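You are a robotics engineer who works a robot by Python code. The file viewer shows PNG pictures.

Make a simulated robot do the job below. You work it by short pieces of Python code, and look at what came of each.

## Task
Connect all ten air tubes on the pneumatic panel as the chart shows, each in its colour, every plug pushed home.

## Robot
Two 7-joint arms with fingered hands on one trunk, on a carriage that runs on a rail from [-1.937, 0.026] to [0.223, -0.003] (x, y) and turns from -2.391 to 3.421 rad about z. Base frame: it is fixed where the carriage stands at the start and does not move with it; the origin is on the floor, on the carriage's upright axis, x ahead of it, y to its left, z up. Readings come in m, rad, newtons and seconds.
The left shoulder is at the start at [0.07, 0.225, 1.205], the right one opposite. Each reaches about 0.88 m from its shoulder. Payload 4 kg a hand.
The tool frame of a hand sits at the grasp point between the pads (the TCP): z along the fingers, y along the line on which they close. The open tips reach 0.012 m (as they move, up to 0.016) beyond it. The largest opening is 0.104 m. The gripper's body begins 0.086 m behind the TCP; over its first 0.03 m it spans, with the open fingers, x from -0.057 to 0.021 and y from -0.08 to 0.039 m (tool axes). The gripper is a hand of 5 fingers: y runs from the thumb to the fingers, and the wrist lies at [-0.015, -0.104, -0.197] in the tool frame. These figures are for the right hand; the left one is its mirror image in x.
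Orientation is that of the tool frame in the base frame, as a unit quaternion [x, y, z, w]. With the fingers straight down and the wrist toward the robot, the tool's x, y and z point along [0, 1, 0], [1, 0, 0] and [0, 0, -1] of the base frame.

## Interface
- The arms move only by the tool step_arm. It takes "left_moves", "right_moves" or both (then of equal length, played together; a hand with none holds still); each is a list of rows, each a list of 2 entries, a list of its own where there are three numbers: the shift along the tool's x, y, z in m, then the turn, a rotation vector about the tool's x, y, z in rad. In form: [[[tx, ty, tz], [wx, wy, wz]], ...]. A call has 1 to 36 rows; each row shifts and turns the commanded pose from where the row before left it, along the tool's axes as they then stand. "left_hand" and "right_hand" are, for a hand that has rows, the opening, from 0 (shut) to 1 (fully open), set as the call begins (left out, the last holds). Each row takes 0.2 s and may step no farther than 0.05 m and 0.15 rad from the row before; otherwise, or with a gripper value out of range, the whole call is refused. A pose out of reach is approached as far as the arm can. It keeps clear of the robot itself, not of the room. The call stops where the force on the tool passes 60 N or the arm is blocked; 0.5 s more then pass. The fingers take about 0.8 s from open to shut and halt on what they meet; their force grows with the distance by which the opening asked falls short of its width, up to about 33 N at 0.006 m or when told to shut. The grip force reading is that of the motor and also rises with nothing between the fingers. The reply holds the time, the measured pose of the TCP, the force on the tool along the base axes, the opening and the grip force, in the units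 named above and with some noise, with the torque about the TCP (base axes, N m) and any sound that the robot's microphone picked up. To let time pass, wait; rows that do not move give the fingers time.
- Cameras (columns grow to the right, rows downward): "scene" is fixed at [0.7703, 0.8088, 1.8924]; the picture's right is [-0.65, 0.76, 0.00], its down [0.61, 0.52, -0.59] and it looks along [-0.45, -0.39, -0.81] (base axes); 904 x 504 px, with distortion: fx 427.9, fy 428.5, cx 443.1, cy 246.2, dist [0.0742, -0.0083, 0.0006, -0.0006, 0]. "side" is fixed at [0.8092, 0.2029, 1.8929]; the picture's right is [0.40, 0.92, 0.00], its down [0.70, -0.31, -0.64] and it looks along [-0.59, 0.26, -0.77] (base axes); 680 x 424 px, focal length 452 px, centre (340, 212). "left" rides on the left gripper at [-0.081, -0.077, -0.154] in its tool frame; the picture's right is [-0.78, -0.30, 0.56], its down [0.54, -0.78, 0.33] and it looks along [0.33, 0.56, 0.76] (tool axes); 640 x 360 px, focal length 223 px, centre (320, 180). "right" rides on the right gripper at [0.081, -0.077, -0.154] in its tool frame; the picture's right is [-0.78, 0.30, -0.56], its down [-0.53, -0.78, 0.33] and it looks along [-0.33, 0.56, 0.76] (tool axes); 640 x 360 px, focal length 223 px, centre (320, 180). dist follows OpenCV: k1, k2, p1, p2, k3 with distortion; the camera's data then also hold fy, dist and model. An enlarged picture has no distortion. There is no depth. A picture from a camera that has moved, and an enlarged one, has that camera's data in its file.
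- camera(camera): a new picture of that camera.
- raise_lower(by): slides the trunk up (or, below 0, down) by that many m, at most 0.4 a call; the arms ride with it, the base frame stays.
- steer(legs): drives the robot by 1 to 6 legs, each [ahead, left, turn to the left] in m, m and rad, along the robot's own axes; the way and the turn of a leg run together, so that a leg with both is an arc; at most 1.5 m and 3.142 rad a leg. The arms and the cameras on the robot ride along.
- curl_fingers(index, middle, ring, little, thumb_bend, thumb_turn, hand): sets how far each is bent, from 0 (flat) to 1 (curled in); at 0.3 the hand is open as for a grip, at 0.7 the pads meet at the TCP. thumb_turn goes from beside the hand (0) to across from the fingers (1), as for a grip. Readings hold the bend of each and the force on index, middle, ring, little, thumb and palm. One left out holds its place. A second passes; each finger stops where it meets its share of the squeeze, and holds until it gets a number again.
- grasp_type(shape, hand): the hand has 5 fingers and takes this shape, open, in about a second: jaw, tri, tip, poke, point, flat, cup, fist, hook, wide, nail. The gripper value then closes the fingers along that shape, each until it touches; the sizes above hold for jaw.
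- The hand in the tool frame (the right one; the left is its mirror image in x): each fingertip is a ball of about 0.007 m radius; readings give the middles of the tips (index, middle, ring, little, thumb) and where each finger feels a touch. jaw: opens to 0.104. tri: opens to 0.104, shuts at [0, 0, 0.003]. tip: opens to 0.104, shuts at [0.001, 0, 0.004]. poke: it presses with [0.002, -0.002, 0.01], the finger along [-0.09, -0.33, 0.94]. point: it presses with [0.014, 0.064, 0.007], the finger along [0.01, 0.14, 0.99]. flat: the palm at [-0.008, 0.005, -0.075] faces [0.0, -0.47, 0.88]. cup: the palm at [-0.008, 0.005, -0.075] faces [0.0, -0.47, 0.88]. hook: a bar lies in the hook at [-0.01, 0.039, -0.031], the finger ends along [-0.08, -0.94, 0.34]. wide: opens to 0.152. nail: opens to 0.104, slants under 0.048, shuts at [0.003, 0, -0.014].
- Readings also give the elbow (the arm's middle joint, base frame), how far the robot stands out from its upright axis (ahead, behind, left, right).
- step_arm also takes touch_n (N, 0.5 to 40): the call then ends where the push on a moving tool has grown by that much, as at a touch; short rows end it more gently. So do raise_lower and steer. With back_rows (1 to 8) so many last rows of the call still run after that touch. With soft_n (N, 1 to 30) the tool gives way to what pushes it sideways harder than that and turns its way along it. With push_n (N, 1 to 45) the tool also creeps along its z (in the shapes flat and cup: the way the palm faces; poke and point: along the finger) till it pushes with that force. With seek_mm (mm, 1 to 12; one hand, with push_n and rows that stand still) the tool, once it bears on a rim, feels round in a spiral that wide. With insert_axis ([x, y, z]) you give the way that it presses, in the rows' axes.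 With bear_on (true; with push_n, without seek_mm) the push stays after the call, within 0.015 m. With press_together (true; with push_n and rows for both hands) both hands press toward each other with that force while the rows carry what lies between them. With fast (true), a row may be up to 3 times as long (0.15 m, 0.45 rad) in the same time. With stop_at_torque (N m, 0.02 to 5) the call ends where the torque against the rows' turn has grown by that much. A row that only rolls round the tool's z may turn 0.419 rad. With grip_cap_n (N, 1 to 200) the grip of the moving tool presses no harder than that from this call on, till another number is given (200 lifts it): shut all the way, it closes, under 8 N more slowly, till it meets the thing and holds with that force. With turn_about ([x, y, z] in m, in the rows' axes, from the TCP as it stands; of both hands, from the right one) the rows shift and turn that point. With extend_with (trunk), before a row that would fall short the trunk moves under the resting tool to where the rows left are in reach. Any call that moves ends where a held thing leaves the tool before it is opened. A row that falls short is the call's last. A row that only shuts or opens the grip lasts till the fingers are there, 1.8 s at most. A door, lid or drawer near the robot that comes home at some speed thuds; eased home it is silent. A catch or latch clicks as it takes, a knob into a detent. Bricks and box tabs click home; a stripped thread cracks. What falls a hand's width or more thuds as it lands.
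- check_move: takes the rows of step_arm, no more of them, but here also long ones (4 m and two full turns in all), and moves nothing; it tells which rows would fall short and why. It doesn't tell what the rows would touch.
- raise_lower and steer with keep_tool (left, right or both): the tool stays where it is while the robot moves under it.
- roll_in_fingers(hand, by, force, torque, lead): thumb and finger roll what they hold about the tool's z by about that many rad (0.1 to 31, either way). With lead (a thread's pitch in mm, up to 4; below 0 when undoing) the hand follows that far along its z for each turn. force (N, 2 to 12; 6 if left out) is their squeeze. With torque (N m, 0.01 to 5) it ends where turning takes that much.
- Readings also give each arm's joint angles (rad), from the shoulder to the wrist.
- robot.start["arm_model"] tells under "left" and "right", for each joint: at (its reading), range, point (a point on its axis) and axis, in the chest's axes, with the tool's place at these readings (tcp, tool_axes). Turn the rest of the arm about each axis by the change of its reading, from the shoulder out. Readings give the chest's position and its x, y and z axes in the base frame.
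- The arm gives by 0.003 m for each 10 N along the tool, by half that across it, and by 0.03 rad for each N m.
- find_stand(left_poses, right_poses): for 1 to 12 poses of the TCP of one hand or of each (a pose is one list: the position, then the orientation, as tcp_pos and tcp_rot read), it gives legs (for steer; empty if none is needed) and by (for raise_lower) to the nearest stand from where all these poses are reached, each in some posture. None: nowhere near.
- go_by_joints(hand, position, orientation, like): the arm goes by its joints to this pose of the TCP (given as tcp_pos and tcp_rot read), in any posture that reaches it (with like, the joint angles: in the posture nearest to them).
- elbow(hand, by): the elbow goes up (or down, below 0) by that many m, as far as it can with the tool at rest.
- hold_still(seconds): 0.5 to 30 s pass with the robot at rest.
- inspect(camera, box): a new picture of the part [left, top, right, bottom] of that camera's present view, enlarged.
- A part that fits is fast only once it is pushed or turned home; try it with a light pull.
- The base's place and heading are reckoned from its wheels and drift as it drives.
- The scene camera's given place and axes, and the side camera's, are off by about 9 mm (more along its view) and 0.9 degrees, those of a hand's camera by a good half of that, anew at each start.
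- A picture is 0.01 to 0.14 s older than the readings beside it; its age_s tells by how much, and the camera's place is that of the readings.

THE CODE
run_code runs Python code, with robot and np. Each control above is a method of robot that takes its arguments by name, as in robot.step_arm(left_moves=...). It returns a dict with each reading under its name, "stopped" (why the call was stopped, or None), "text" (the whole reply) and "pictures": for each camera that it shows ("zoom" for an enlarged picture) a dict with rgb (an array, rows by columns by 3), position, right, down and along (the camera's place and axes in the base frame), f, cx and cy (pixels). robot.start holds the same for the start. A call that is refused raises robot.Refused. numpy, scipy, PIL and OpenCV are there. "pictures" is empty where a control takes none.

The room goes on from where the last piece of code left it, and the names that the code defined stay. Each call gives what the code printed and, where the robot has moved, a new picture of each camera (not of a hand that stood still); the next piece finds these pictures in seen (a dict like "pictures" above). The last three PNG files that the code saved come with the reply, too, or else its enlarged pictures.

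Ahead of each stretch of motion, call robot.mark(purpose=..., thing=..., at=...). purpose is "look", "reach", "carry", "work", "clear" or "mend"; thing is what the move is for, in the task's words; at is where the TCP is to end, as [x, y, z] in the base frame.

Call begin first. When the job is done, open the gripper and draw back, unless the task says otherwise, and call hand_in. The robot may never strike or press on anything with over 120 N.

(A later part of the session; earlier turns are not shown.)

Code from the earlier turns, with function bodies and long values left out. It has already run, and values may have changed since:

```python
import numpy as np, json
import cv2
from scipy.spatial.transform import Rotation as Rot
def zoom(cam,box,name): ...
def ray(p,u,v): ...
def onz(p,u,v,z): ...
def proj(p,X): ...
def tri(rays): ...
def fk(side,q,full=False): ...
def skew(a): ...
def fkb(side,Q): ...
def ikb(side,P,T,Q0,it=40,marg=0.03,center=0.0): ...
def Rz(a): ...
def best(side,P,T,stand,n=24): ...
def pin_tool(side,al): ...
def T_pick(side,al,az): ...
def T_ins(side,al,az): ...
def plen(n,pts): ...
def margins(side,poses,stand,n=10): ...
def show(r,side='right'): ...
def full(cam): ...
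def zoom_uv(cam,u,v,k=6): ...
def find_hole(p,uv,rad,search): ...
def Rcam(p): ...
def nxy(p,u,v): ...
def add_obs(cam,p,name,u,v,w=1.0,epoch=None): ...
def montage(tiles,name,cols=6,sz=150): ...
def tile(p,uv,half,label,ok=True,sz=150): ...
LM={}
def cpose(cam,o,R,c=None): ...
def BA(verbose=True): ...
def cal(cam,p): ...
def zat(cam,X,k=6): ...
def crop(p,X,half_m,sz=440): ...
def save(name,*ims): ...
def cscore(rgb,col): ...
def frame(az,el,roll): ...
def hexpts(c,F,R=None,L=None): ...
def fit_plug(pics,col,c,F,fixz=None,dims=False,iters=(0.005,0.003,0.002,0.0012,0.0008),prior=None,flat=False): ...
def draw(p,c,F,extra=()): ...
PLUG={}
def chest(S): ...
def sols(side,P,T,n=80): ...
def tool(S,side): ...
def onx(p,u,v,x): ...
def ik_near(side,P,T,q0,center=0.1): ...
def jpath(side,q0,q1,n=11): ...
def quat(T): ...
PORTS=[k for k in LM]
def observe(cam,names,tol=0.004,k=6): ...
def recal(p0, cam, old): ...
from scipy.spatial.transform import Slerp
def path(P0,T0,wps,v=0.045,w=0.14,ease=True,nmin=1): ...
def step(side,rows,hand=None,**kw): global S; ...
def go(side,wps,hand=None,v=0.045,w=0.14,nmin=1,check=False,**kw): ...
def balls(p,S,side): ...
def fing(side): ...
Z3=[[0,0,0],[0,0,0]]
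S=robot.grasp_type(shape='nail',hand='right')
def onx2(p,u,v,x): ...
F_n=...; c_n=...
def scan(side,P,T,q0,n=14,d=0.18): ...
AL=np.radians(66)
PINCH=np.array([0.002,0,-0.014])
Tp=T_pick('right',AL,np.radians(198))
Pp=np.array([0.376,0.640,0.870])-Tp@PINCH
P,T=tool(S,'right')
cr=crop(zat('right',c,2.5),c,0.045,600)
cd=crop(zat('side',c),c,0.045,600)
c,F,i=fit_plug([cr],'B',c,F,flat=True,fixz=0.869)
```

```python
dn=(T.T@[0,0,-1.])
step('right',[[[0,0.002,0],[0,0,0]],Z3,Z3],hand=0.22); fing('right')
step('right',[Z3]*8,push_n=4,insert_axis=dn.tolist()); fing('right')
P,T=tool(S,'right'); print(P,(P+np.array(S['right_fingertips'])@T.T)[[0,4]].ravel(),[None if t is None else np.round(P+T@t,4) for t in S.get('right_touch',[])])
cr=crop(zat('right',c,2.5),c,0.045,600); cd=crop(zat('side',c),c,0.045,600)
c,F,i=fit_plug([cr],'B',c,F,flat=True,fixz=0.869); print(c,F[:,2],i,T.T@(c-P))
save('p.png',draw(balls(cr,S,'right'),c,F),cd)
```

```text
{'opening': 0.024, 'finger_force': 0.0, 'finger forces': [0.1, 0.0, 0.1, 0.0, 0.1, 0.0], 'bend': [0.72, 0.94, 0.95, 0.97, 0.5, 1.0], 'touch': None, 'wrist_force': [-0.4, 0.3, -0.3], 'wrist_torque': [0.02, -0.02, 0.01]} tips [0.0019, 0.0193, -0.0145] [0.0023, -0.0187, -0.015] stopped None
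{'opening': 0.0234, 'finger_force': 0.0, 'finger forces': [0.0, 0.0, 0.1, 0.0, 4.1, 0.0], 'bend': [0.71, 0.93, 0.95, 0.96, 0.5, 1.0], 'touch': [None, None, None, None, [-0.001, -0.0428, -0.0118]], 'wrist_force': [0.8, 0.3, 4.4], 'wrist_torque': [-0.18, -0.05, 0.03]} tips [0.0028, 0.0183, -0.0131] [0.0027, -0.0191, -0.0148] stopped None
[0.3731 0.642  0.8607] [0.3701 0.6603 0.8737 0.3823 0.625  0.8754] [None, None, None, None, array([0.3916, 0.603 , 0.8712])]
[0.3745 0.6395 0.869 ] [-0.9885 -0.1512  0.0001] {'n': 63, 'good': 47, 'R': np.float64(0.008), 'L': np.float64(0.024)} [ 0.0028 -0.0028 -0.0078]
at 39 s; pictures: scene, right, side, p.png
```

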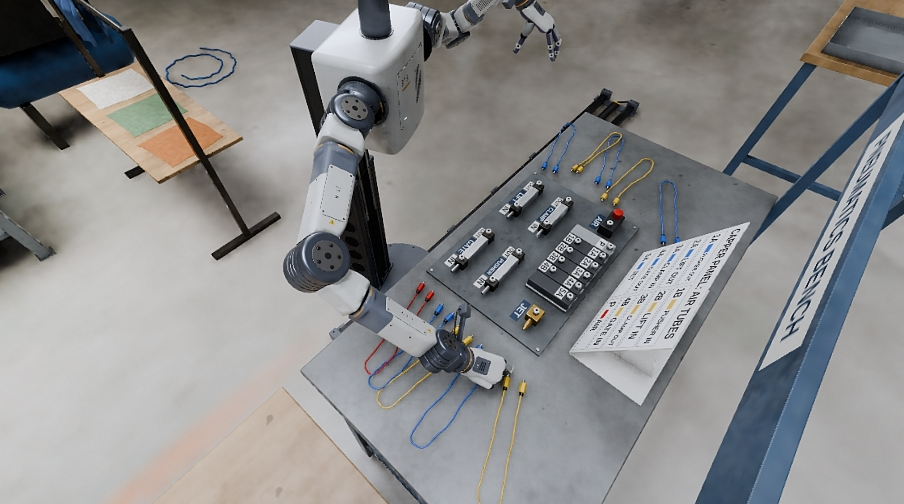

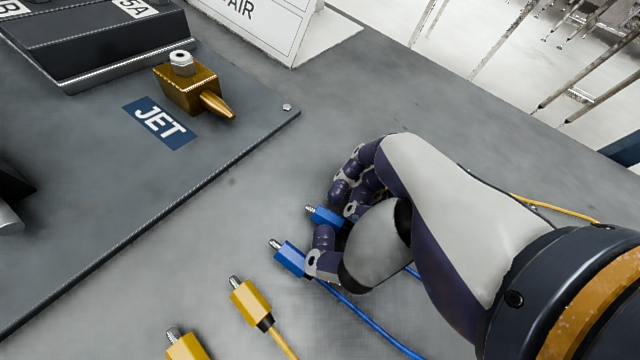

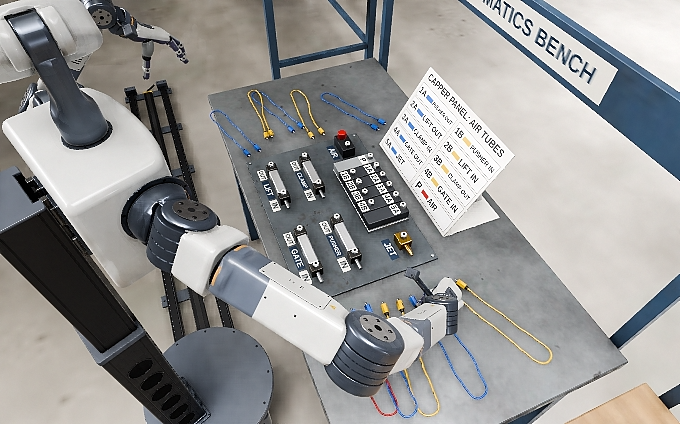

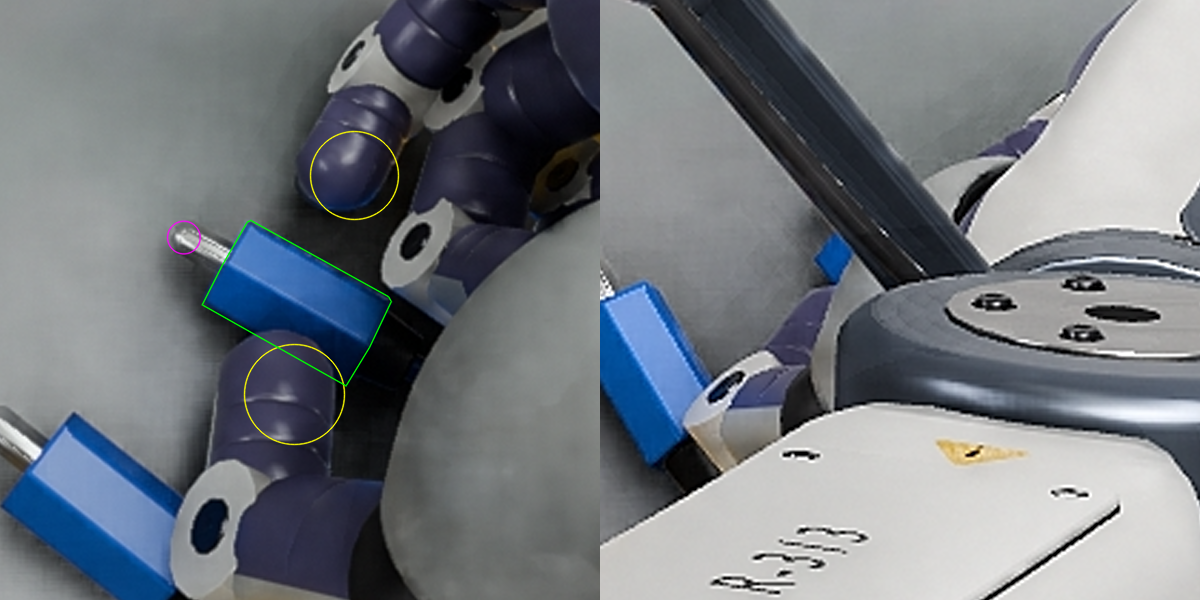

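```python
c_n,F_n,i=fit_plug([crop(zat('right',c_n,3),c_n,0.03),crop(zat('side',c_n),c_n,0.03)],'B',c_n,F_n,prior=(0.005,0.3)); print('neighbour',c_n,F_n[:,2],i)
Tp=T_pick('right',AL,np.radians(212)); Pp=np.array([0.3765,0.6402,0.870])-Tp@PINCH
Tm=T_pick('right',AL,np.radians(200)); Pm=np.array([0.3765,0.6412,0.879])-Tm@PINCH
go('right',[(Pm,Tm),(Pp+[0,0,0.008],Tp)],hand=0.26,v=0.005,w=0.1)
go('right',[(Pp+[0,0,-0.008],Tp)],v=0.004,touch_n=3); fing('right')
P,T=tool(S,'right'); print(P,(P+np.array(S['right_fingertips'])@T.T)[[0,4]].ravel(),[None if t is None else np.round(P+T@t,4) for t in S.get('right_touch',[])])
cr=crop(zat('right',c,2.5),c,0.045,600); cd=crop(zat('side',c),c,0.045,600)
c,F,i=fit_plug([cr],'B',c,F,flat=True,fixz=0.869); print(c,F[:,2],i,T.T@(c-P))
save('p.png',draw(balls(cr,S,'right'),c,F),cd)
```

```text
neighbour [0.3725 0.5978 0.8728] [-0.9969 -0.0249  0.0748] {'n': 121, 'good': 80, 'R': np.float64(0.008), 'L': np.float64(0.024)}
go 5 rows; stopped None err mm [-2.3 -1.2 -2.5] deg [0.1 0.1 0.4] F [0.2, -0.4, 0.1] open 0.0263 q [ 0.97  1.25 -1.64  1.22 -0.47  0.56  2.22]
go 5 rows; stopped stopped in row 5 (right hand): the force on the tool changed by as much as was asked; the commanded pose now lies on the row's line, as far along as the tool got err mm [-0.8  0.2  6.5] deg [0.1 0.  0.3] F [-0.6, -0.7, 0.1] open 0.0275 q [ 0.95  1.24 -1.63  1.19 -0.45  0.56  2.19]
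{'opening': 0.0275, 'finger_force': 0.0, 'finger forces': [0.0, 0.0, 0.1, 0.0, 0.3, 0.0], 'bend': [0.71, 0.93, 0.95, 0.96, 0.5, 1.0], 'touch': None, 'wrist_force': [-0.6, -0.7, 0.1], 'wrist_torque': [0.03, 0.0, 0.01]} tips [0.0021, 0.0208, -0.0141] [0.0023, -0.0221, -0.0153] stopped stopped in row 5 (right hand): the force on the tool changed by as much as was asked; the commanded pose now lies on the row's line, as far along as the tool got
[0.3724 0.6384 0.8549] [0.3645 0.658  0.8687 0.3877 0.6219 0.8698] []
[0.3755 0.6394 0.869 ] [-0.9918 -0.1276 -0.0003] {'n': 74, 'good': 67, 'R': np.float64(0.008), 'L': np.float64(0.024)} [ 0.0028 -0.0007 -0.0142]
at 42 s; pictures: scene, right, side, p.png
```

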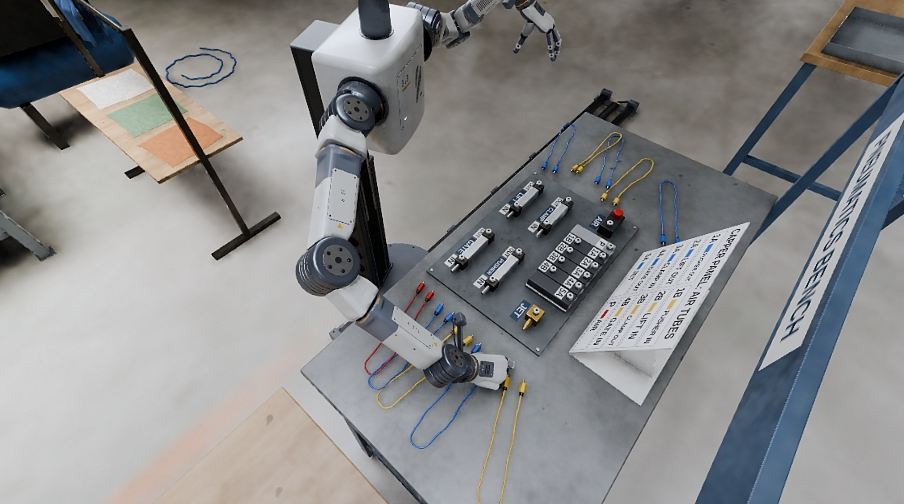

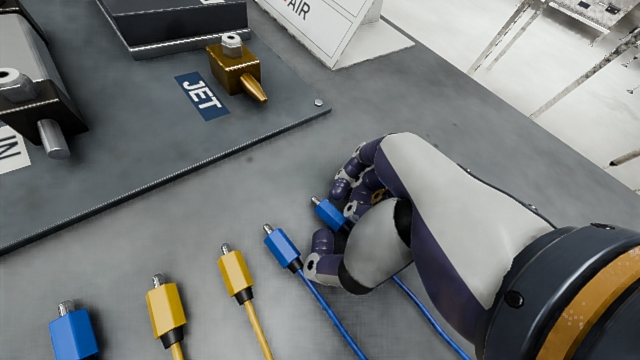

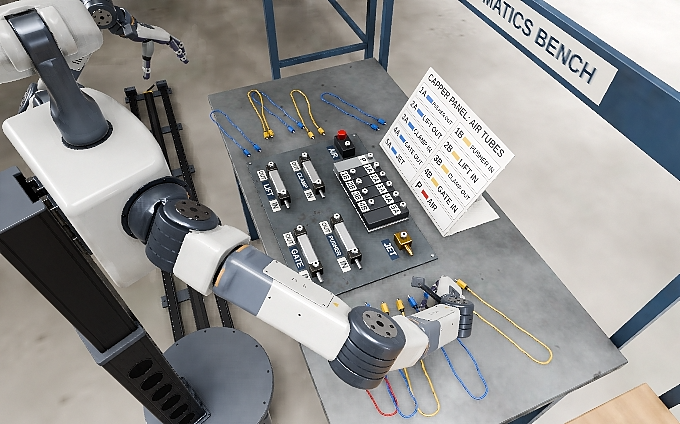

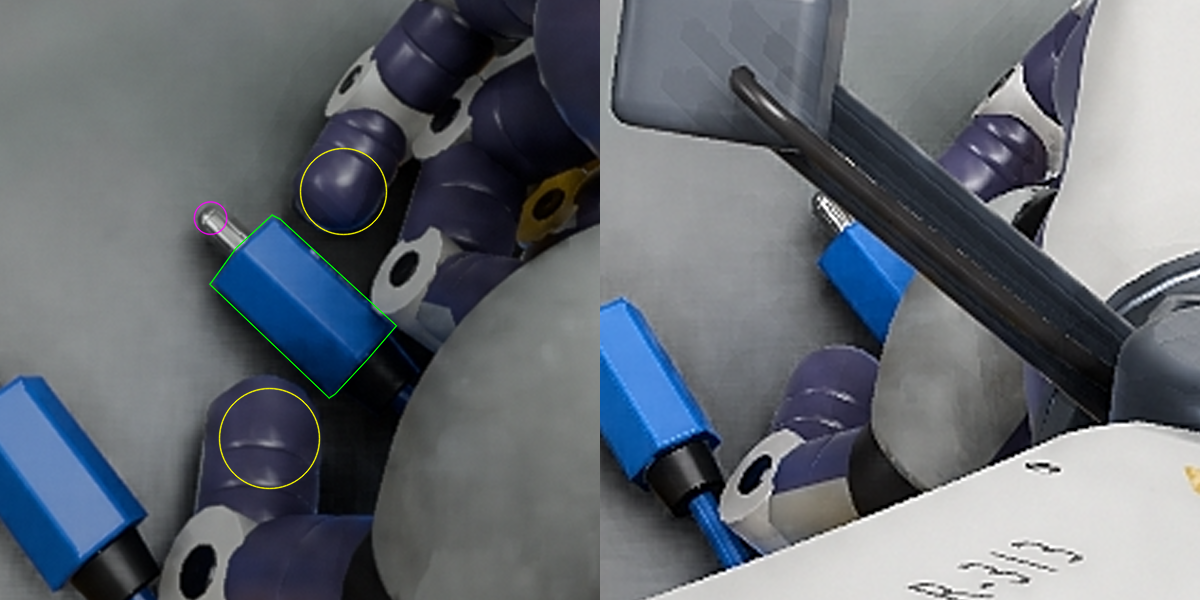

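```python
def touchw(side):
    P,T=tool(S,side); print('P',P,'tips',(P+np.array(S[side+'_fingertips'])@T.T)[[0,4]].ravel(),'touch',[None if t is None else np.round(P+T@t,4).tolist() for t in S.get(side+'_touch',[])])
dn=(T.T@[0,0,-1.])
step('right',[Z3]*3,push_n=3,insert_axis=dn.tolist()); fing('right'); touchw('right')
step('right',[Z3]*8,hand=0.0,grip_cap_n=5,push_n=3,insert_axis=dn.tolist()); fing('right'); touchw('right')
P,T=tool(S,'right')
cr=crop(zat('right',c,3),c,0.03,600); cd=crop(zat('side',c),c,0.03,600)
c,F,i=fit_plug([cr,cd],'B',c,frame(np.radians(205),0,0)); print(c,F[:,2],i,T.T@(c-P),T.T@F[:,2])
save('p.png',draw(balls(cr,S,'right'),c,F),draw(cd,c,F))
```

```text
{'opening': 0.0275, 'finger_force': 0.0, 'finger forces': [1.0, 0.0, 0.0, 0.0, 2.5, 0.0], 'bend': [0.71, 0.93, 0.95, 0.96, 0.5, 1.0], 'touch': [[-0.0012, 0.0154, -0.008], None, None, None, [-0.0026, -0.0242, -0.0078]], 'wrist_force': [0.1, -0.8, 3.1], 'wrist_torque': [-0.03, -0.05, 0.0]} tips [0.0021, 0.0208, -0.0141] [0.0017, -0.0207, -0.0147] stopped None
P [0.3729 0.6381 0.8545] tips [0.3653 0.6578 0.8682 0.3876 0.6228 0.8686] touch [[0.3685, 0.6535, 0.8613], None, None, None, [0.3904, 0.6204, 0.8605]]
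{'opening': 0.0128, 'finger_force': 5.0, 'finger forces': [6.2, 0.1, 0.1, 0.0, 6.2, 0.1], 'bend': [0.74, 0.99, 1.0, 1.0, 0.5, 1.0], 'touch': [[0.004, 0.0089, -0.0119], None, None, None, [0.0014, -0.0096, -0.0139]], 'wrist_force': [0.7, -1.1, 2.5], 'wrist_torque': [0.02, 0.03, -0.02]} tips [0.004, 0.0131, -0.0141] [0.0032, -0.0139, -0.0162] stopped None
P [0.3732 0.6374 0.8528] tips [0.3681 0.6496 0.8673 0.3836 0.6275 0.8689] touch [[0.3695, 0.6456, 0.8653], None, None, None, [0.382, 0.6315, 0.8661]]
[0.3755 0.6371 0.8713] [-0.9716 -0.2361  0.0176] {'n': 76, 'good': 51, 'R': np.float64(0.008), 'L': np.float64(0.024)} [ 0.0059 -0.0015 -0.0177] [0.8753 0.3108 0.3705]
at 45 s; pictures: scene, right, side, p.png
```

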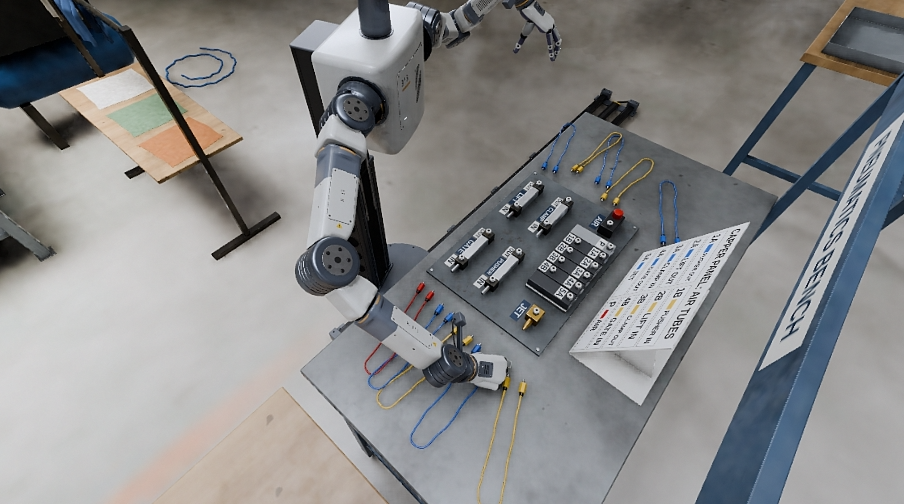

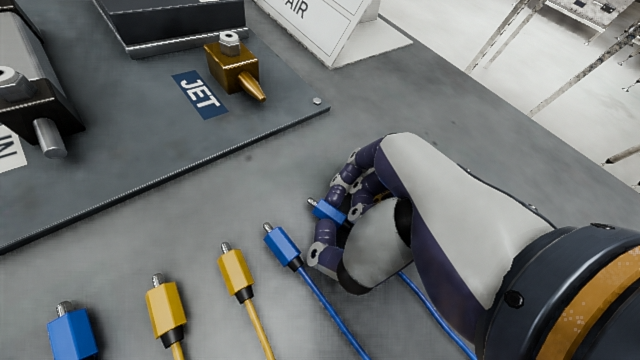

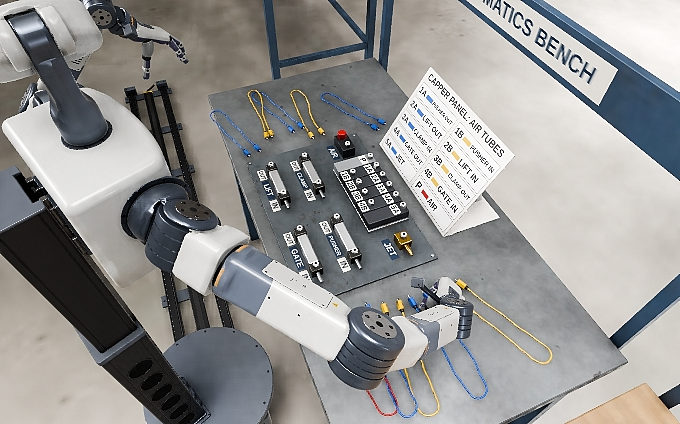

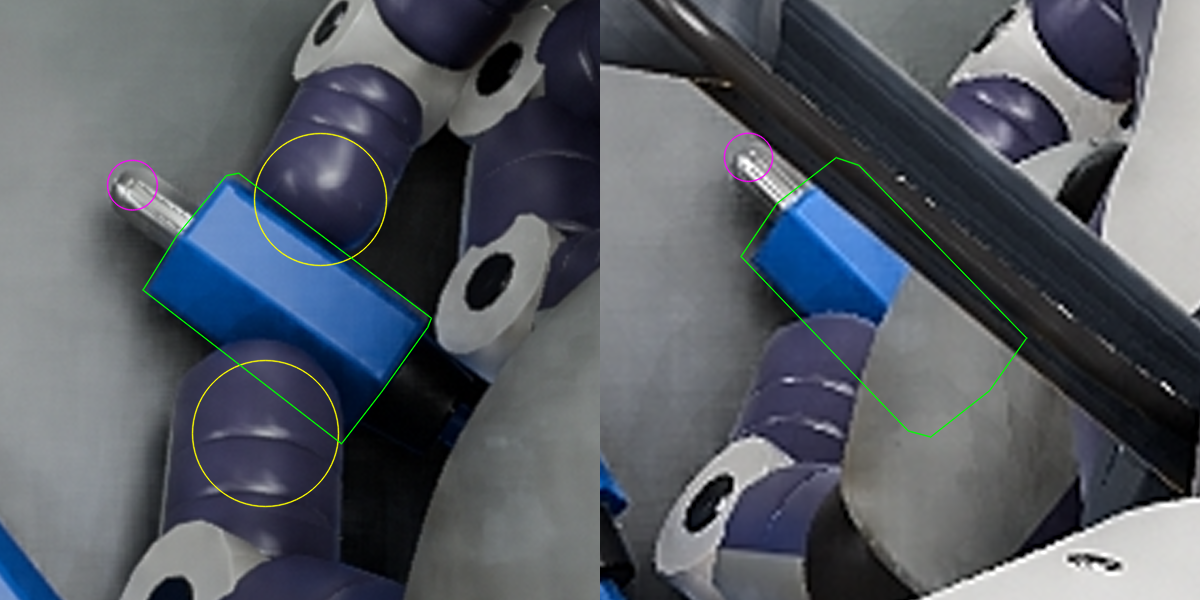

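```python
robot.mark(purpose='carry',thing='blue plug to port 5A',at=(LM['A5']+[0,0,0.015]).round(3).tolist())
P,T=tool(S,'right'); ct=T.T@(c-P); Ft=T.T@F
go('right',[(P+[0,0,0.04],T)],v=0.008); fing('right')
P,T=tool(S,'right'); c=P+T@ct; F=T@Ft
cr=crop(zat('right',c,3),c,0.03,600); cd=crop(zat('side',c),c,0.03,600)
c,F,i=fit_plug([cr,cd],'B',c,F); print(c,F[:,2],i,T.T@(c-P),T.T@F[:,2])
save('p.png',draw(balls(cr,S,'right'),c,F),draw(cd,c,F))
```

```text
go 7 rows; stopped None err mm [-0.3  0.3  0. ] deg [-0.1  0.1 -0.1] F [-0.2, -0.9, 0.0] open 0.0116 q [ 1.05  1.31 -1.66  1.3  -0.56  0.56  2.33]
{'opening': 0.0116, 'finger_force': 3.3, 'finger forces': [2.9, 0.0, 0.1, 0.0, 2.6, 0.0], 'bend': [0.74, 0.98, 0.99, 1.0, 0.5, 1.0], 'touch': [[0.004, 0.0068, -0.0134], None, None, None, [0.0007, -0.0095, -0.0144]], 'wrist_force': [-0.2, -0.9, 0.0], 'wrist_torque': [0.01, 0.0, 0.01]} tips [0.0028, 0.0118, -0.0134] [0.0032, -0.0137, -0.0157] stopped None
[0.3755 0.6376 0.9063] [-0.9427 -0.3316  0.0364] {'n': 82, 'good': 44, 'R': np.float64(0.008), 'L': np.float64(0.024)} [ 0.0035 -0.0014 -0.0133] [0.9062 0.2126 0.3656]
at 47 s; pictures: scene, right, side, p.png
```

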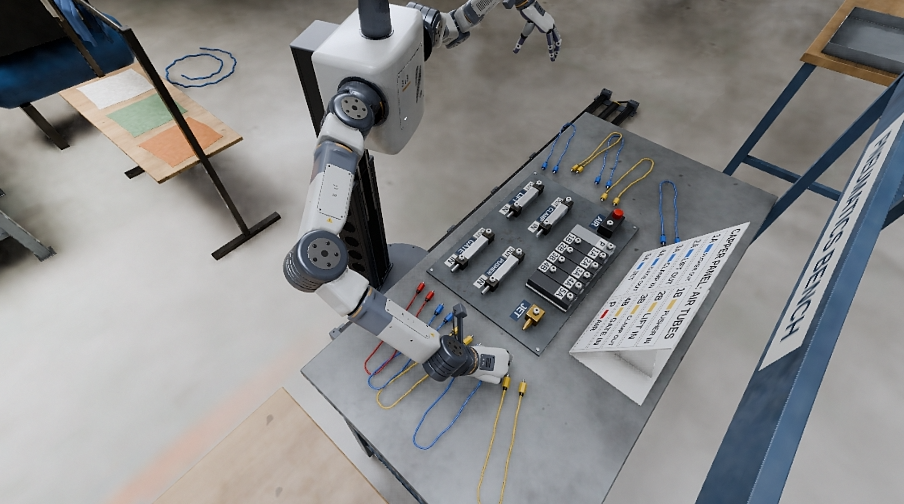

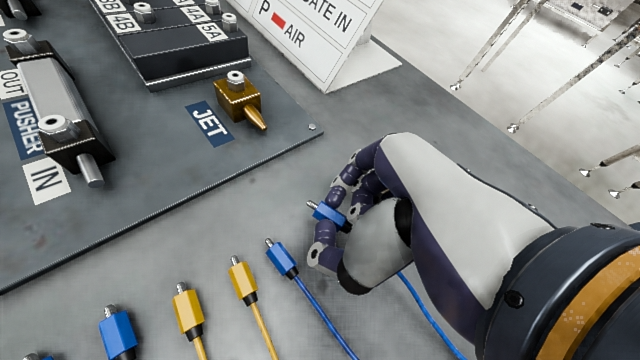

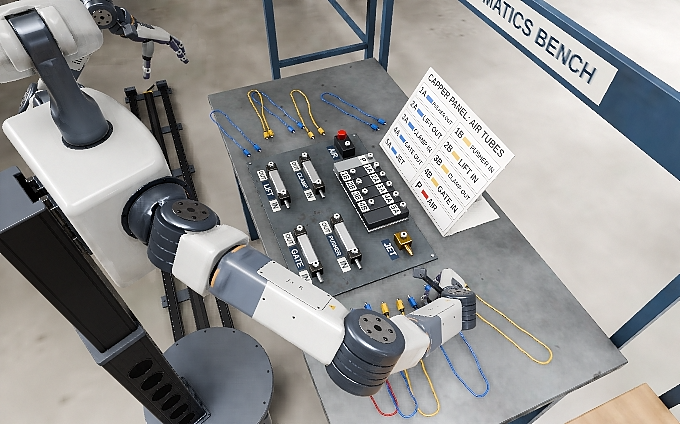

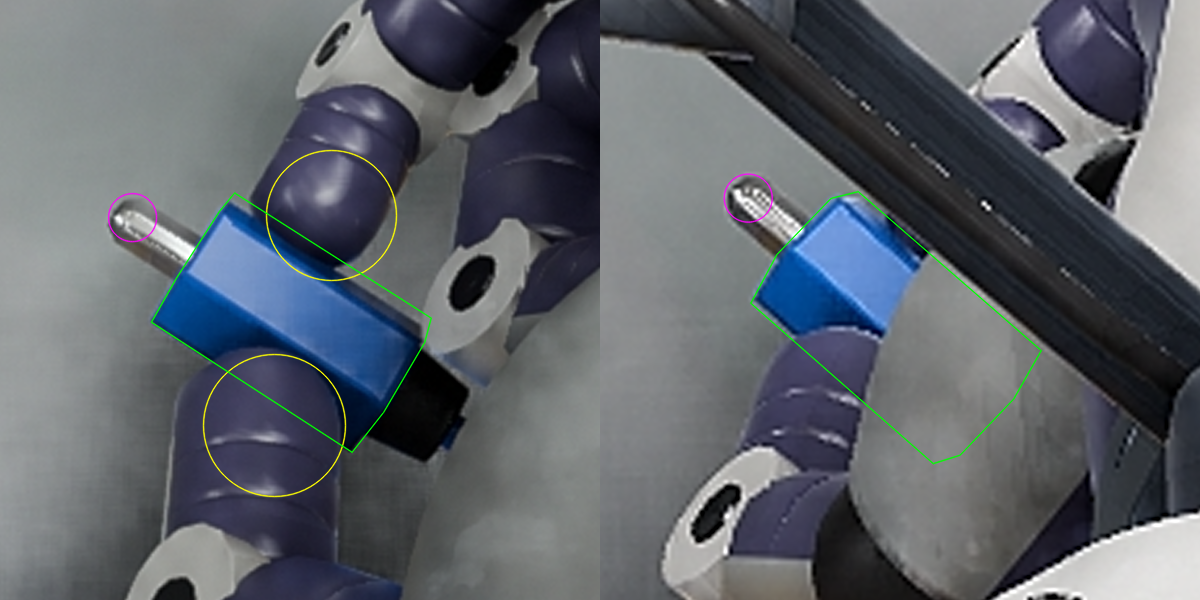

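```python
def inhand(side,col,c,F,cams=('side','scene'),half=0.03,sz=440,prior=(0.004,0.3),rolls=(0,)):
    pics=[crop(zat(side,c,3.5),c,half,sz)]+[crop(zat(k,c),c,half,sz) for k in cams]; best=None
    for r in rolls:
        o=fit_plug(pics,col,c,F@Rz(r),prior=prior)
        if best is None or o[2].get('good',0)>best[2].get('good',0): best=o
    c,F,i=best; P,T=tool(S,side); print('plug',c,'axis',F[:,2],'| tool',T.T@(c-P),T.T@F[:,2],'roll',round(np.degrees(np.arctan2(*(F.T@T[:,1])[[1,0]]))%60),i.get('good'),'/',i['n'])
    return c,F,pics
step('right',[Z3]*6,hand=0.0,grip_cap_n=7); fing('right')
c,F,pics=inhand('right','B',c,F,rolls=(0,0.25,-0.25,0.5))
save('p.png',*[draw(p,c,F) for p in pics])
```

```text
{'opening': 0.0116, 'finger_force': 2.8, 'finger forces': [2.8, 0.0, 0.1, 0.0, 2.6, 0.0], 'bend': [0.74, 0.98, 0.99, 1.0, 0.5, 1.0], 'touch': [[0.0043, 0.0063, -0.0133], None, None, None, [0.0004, -0.0091, -0.0145]], 'wrist_force': [0.8, 1.1, -1.2], 'wrist_torque': [0.0, -0.01, 0.03]} tips [0.0028, 0.0118, -0.0134] [0.0032, -0.0137, -0.0157] stopped None
plug [0.3755 0.6372 0.9058] axis [-0.9484 -0.3136  0.0458] | tool [ 0.0035 -0.0019 -0.0129] [0.9058 0.2309 0.3552] roll 7 58 / 88
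at 48 s; pictures: scene, side, p.png
```

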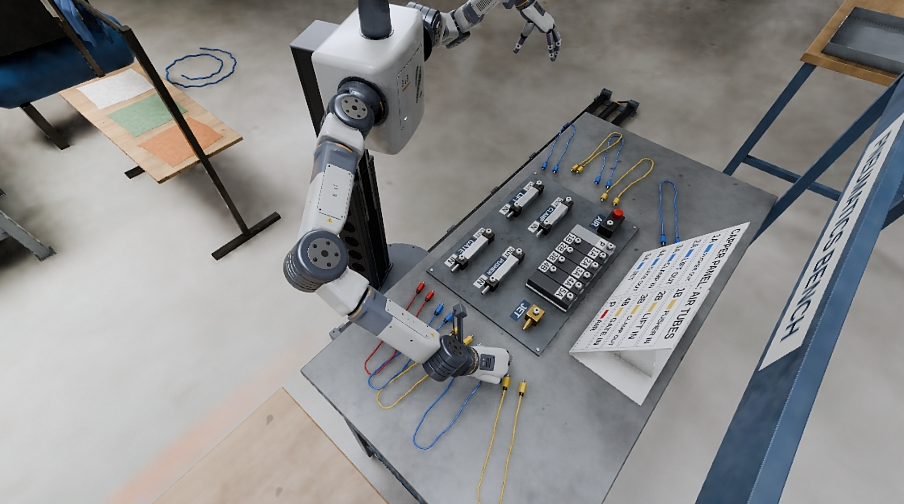

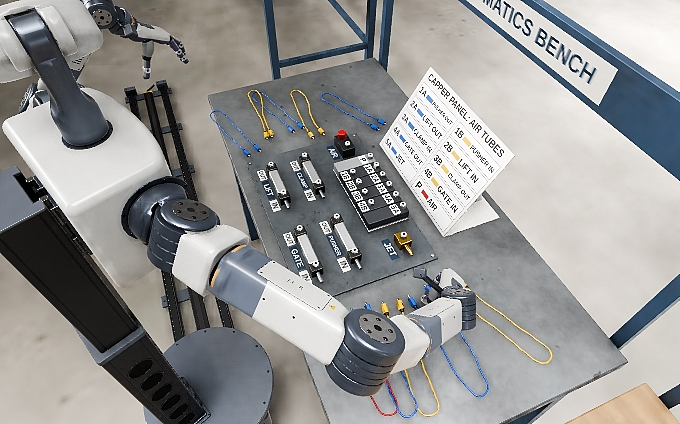

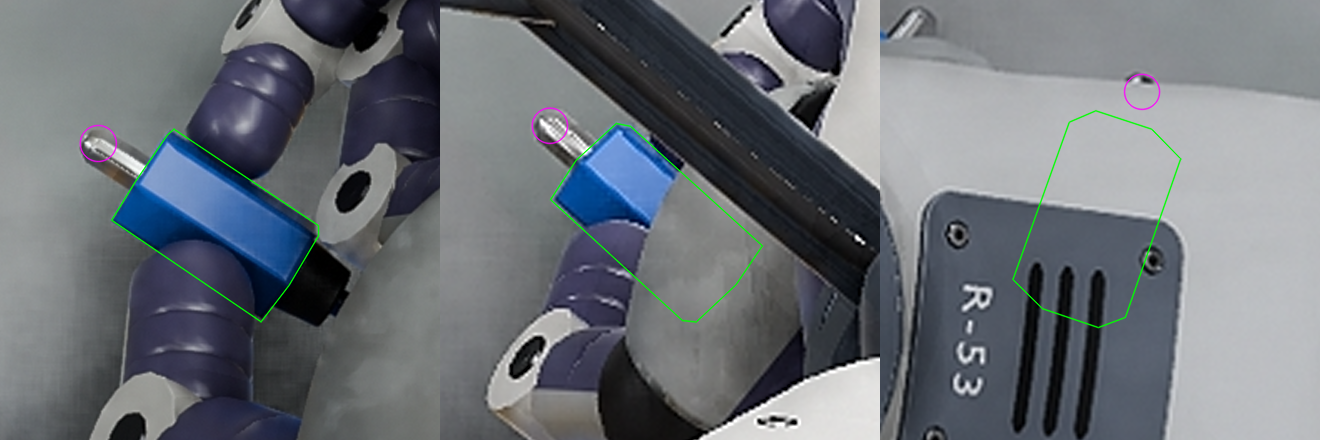

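```python
def seg(a,b,r,n): return [(np.array(a)+(np.array(b)-np.array(a))*t,r) for t in np.linspace(0,1,n)]
HS=[];HN=[]
def addh(nm,L):
    for x in L: HS.append(np.r_[x[0],x[1]]); HN.append(nm)
addh('idx',seg([.003,.014,-.014],[.003,.034,-.016],.0075,3)+seg([.003,.034,-.016],[.004,.048,-.036],.009,3)+seg([.004,.048,-.036],[.008,.03,-.078],.009,4))
addh('thumb',seg([.003,-.014,-.015],[.002,-.038,-.022],.009,3)+seg([.002,-.038,-.022],[.003,-.042,-.05],.010,3)+seg([.003,-.042,-.055],[.003,-.035,-.085],.017,3))
addh('mid',seg([-.009,.003,-.031],[-.01,.033,-.030],.008,3)); addh('ring',seg([-.026,0,-.036],[-.027,.028,-.031],.008,3)); addh('lit',seg([-.04,-.002,-.044],[-.043,.018,-.042],.008,3))
addh('palm',[([x,y,z],.022) for x in(0.002,-0.035) for y,z in((.018,-.08),(-.01,-.10),(-.04,-.118))])
addh('wrist',[([-.015,-.065,-.145],.042),([-.015,-.1,-.19],.06)])
addh('cam',[([.085,-.084,-.163],.024)]+seg([.07,-.084,-.165],[.02,-.085,-.17],.008,4))
HS=np.array(HS)
INS={}   # port -> colour, for plugs that are in
def boxes():
    B=[('table',[-0.75,0.30,0.5],[0.70,1.0,0.861]),('plate',[-0.27,0.345,0.8],[0.28,0.725,0.874])]
    B.append(('manifold',[-0.135,0.58,0.8],[0.137,0.717,0.915]))
    for a,b in(('LO','LI'),('CO','CI'),('GO','GI'),('PO','PI')):
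        B.append(('cyl'+a[0],[LM[a][0]-0.014,LM[a][1]-0.016,0.8],[LM[b][0]+0.014,LM[a][1]+0.015,0.905])); B.append(('rod'+a[0],[LM[b][0],LM[b][1]-0.005,0.8],[LM[b][0]+0.045,LM[b][1]+0.005,0.895]))
    j=LM['JET']; B.append(('jet',[j[0]-0.017,j[1]-0.017,0.8],[j[0]+0.045,j[1]+0.017,0.905]))
    j=LM['AIR']; B.append(('air',[j[0]-0.065,j[1]-0.02,0.8],[j[0]+0.018,j[1]+0.02,0.911])); B.append(('BUTTON',[j[0]-0.058,j[1]-0.014,0.8],[j[0]-0.028,j[1]+0.014,0.932]))
    for k in PORTS:
        p=LM[k]; B.append((k+('*' if k in INS else ''),[p[0]-0.008,p[1]-0.008,0.8],[p[0]+0.008,p[1]+0.008,p[2]+(0.036 if k in INS else 0)]))
    return B
def clear(side,P,T,skip=(),top=3):
    H=HS[:,:3]*([1,1,1] if side=='right' else [-1,1,1]); X=P+H@T.T; B=[b for b in boxes() if b[0] not in skip]
    lo=np.array([b[1] for b in B]); hi=np.array([b[2] for b in B]); d=np.maximum(lo[None]-X[:,None],X[:,None]-hi[None])
    D=np.linalg.norm(d.clip(0),axis=2)+d.max(2).clip(None,0)-HS[:,3:4]
    n=np.array([0,-0.887,0.462]); dc=(X-[0,0.775,0.861])@n; ex=np.maximum(np.maximum(-0.215-X[:,0],X[:,0]-0.225),X[:,2]-1.14).clip(0)
    D=np.c_[D,np.hypot(dc.clip(0),ex)+np.where(ex>0,0,dc.clip(None,0))-HS[:,3]]; names=[b[0] for b in B]+['chart']
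    out={}
    for i in np.argsort(D.ravel())[:60]:
        a,b=divmod(i,D.shape[1]); out.setdefault((HN[a],names[b]),round(float(D[a,b])*1e3))
    return [(v,)+k for k,v in out.items()][:top]
def T_up(a,h):
    a=a/np.linalg.norm(a); u=np.array([0,0,1.])-a*a[2]; u/=np.linalg.norm(u); hw=np.array([np.cos(h),np.sin(h),0]); dn=np.array([0,0,-1.])
    return np.stack([dn,hw,np.cross(dn,hw)],1)@np.stack([a,u,np.cross(a,u)],1).T
def trace(side,wps,skip=(),**kw):
    P,T=tool(S,side); out=[]
    for sh,rv in path(P,T,wps,**kw):
        P=P+T@sh; T=T@Rot.from_rotvec(rv).as_matrix(); out.append(clear(side,P,T,skip,1)[0])
    return out
P,T=tool(S,'right'); ct=T.T@(c-P); Ft=T.T@F
for h in range(40,181,20):
    Ti=T_up(Ft[:,2],np.radians(h)); Pi=LM['A5']+[0,0,0.012]-Ti@ct; print(h,clear('right',Pi,Ti,skip=('A5',)),margins('right',[(Pi,Ti)],(0.123,1.932,1.303)))
Ti=T_up(Ft[:,2],np.radians(120)); Pi=LM['A5']+[0,0,0.034]-Ti@ct
def mid(Ta,Tb,s): return Slerp([0,1],Rot.from_matrix([Ta,Tb]))(s).as_matrix()
wps=[(P*0.85+Pi*0.15+[0,0,0.06],mid(T,Ti,0.2)),(P*0.15+Pi*0.85+[0,0,0.045],mid(T,Ti,0.88)),(Pi,Ti)]
print(trace('right',wps,v=0.03,w=0.13)); print(go('right',wps,v=0.03,w=0.13,check=True))
```

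```text
40 [(-2, 'cam', 'PO'), (5, 'idx', 'A4'), (7, 'cam', 'cylP')] [-1.]
60 [(-2, 'idx', 'A4'), (6, 'idx', 'manifold'), (6, 'cam', 'cylP')] [0.9372]
80 [(-4, 'idx', 'A4'), (-3, 'cam', 'PI'), (6, 'idx', 'manifold')] [0.887]
100 [(-2, 'idx', 'A4'), (6, 'idx', 'manifold'), (16, 'idx', 'B4')] [0.9569]
120 [(6, 'idx', 'manifold'), (9, 'idx', 'A4'), (17, 'thumb', 'manifold')] [1.0791]
140 [(6, 'idx', 'manifold'), (17, 'thumb', 'manifold'), (20, 'idx', 'A4')] [1.0313]
160 [(6, 'idx', 'manifold'), (17, 'thumb', 'manifold'), (24, 'mid', 'manifold')] [0.508]
180 [(6, 'idx', 'manifold'), (17, 'thumb', 'manifold'), (17, 'wrist', 'chart')] [-1.]
[(51, 'thumb', 'table'), (75, 'thumb', 'table'), (93, 'idx', 'jet'), (92, 'idx', 'jet'), (89, 'idx', 'jet'), (87, 'idx', 'jet'), (86, 'idx', 'jet'), (84, 'idx', 'jet'), (82, 'thumb', 'jet'), (80, 'idx', 'JET'), (78, 'idx', 'JET'), (75, 'thumb', 'JET'), (74, 'thumb', 'JET'), (75, 'thumb', 'JET'), (72, 'idx', 'A5'), (66, 'idx', 'A5'), (55, 'idx', 'A5'), (33, 'idx', 'A5'), (23, 'idx', 'A4')]
every row is in reach
right fingertips at the last pose, as now bent (base frame): [[0.101, 0.692, 0.956], [0.128, 0.671, 0.985], [0.126, 0.667, 1.003], [0.125, 0.667, 1.016], [0.122, 0.706, 0.962]]
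at 48 s; pictures: scene, side
```

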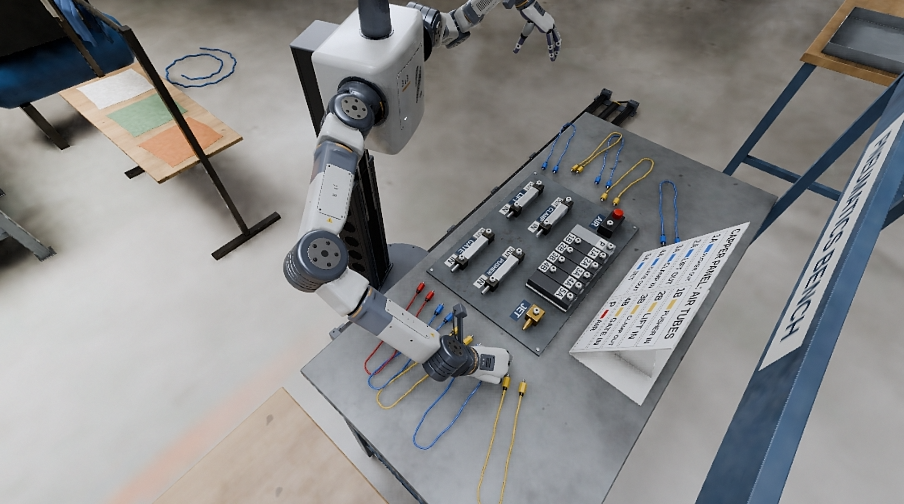

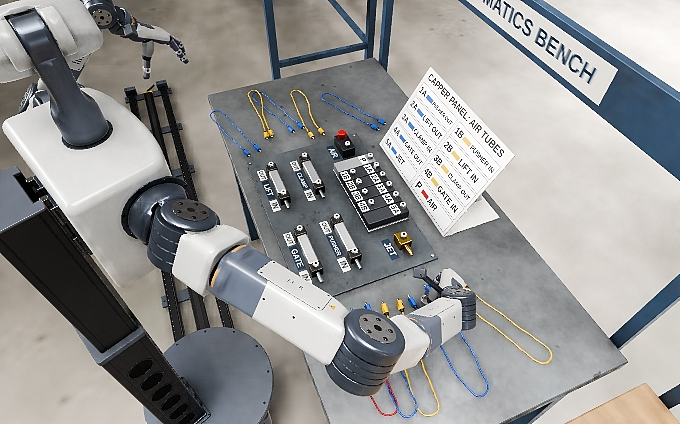

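```python
Ti=T_up(Ft[:,2],np.radians(122)); Pi=LM['A5']+[0,0,0.034]-Ti@ct
wps=[(P*0.85+Pi*0.15+[0,0,0.05],mid(T,Ti,0.2)),(P*0.15+Pi*0.85+[0,0,0.035],mid(T,Ti,0.88)),(Pi,Ti)]
go('right',wps,v=0.03,w=0.13); fing('right')
P,T=tool(S,'right'); c,F,pics=inhand('right','B',P+T@ct,T@Ft,half=0.04)
save('p.png',*[draw(p,c,F,[LM['A5']]) for p in pics])
```

```text
go 19 rows; stopped None err mm [-2.9 -1.2 -0.3] deg [-0.1 -0.1  0.2] F [0.3, 0.2, 0.8] open 0.0114 q [ 0.79  0.89 -1.1   1.4  -0.94  0.47  0.38]
{'opening': 0.0114, 'finger_force': 3.3, 'finger forces': [2.4, 0.0, 0.0, 0.0, 2.4, 0.0], 'bend': [0.74, 0.98, 0.99, 1.0, 0.5, 1.0], 'touch': [[0.004, 0.0072, -0.0126], None, None, None, [0.0009, -0.0081, -0.0143]], 'wrist_force': [0.3, 0.2, 0.8], 'wrist_torque': [0.01, 0.03, -0.01]} tips [0.0028, 0.0118, -0.0134] [0.0031, -0.0139, -0.0165] stopped None
plug [0.1073 0.7002 0.9592] axis [ 0.0904 -0.0603 -0.9941] | tool [ 0.0024 -0.0006 -0.0122] [0.9448 0.1961 0.2623] roll 3 49 / 96
at 53 s; pictures: scene, right, side, p.png
```

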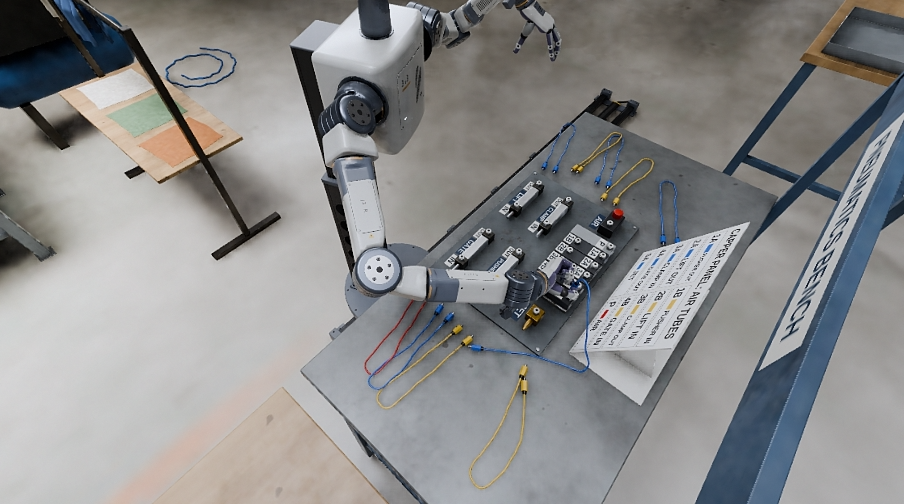

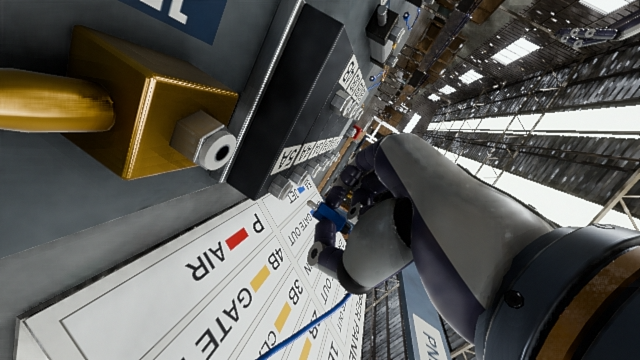

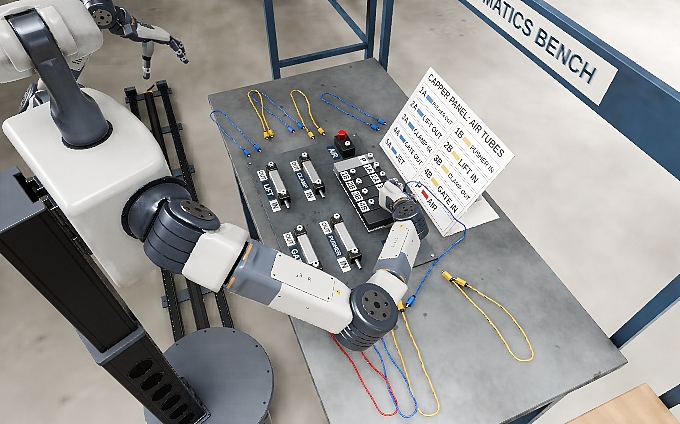

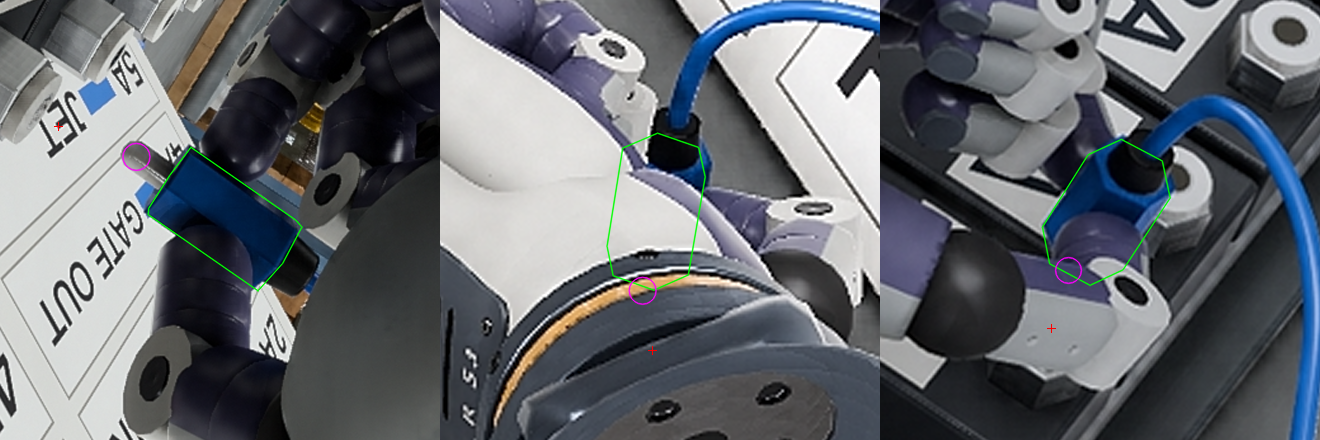

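```python
RAW={}
def rawzoom(cam,X,k=6):
    f=cal(cam,full(cam)); return zoom_uv(cam,*proj(f,X),k)
def marks(p,names):
    im=np.ascontiguousarray(p['rgb']).copy()
    for n in names:
        uv=np.round(proj(p,LM[n])-0.5).astype(int).tolist(); cv2.drawMarker(im,tuple(uv),(255,0,0),cv2.MARKER_CROSS,9,1); cv2.putText(im,n,(uv[0]+5,uv[1]-5),0,0.4,(255,0,0),1)
    return im
RAW['a']=rawzoom('right',LM['A5']+[0,0,0.008],6); RAW['b']=rawzoom('right',LM['JET'],3); RAW['c']=rawzoom('right',LM['B4'],6)
save('p.png',cv2.resize(marks(cal('right',RAW['a']),['A5','A4','A3']),None,fx=2,fy=2,interpolation=cv2.INTER_CUBIC))
save('q.png',marks(cal('right',RAW['b']),['JET']),marks(cal('right',RAW['c']),['B4','B3','B2','B1']))
```

```text
at 53 s; pictures: p.png, q.png
```

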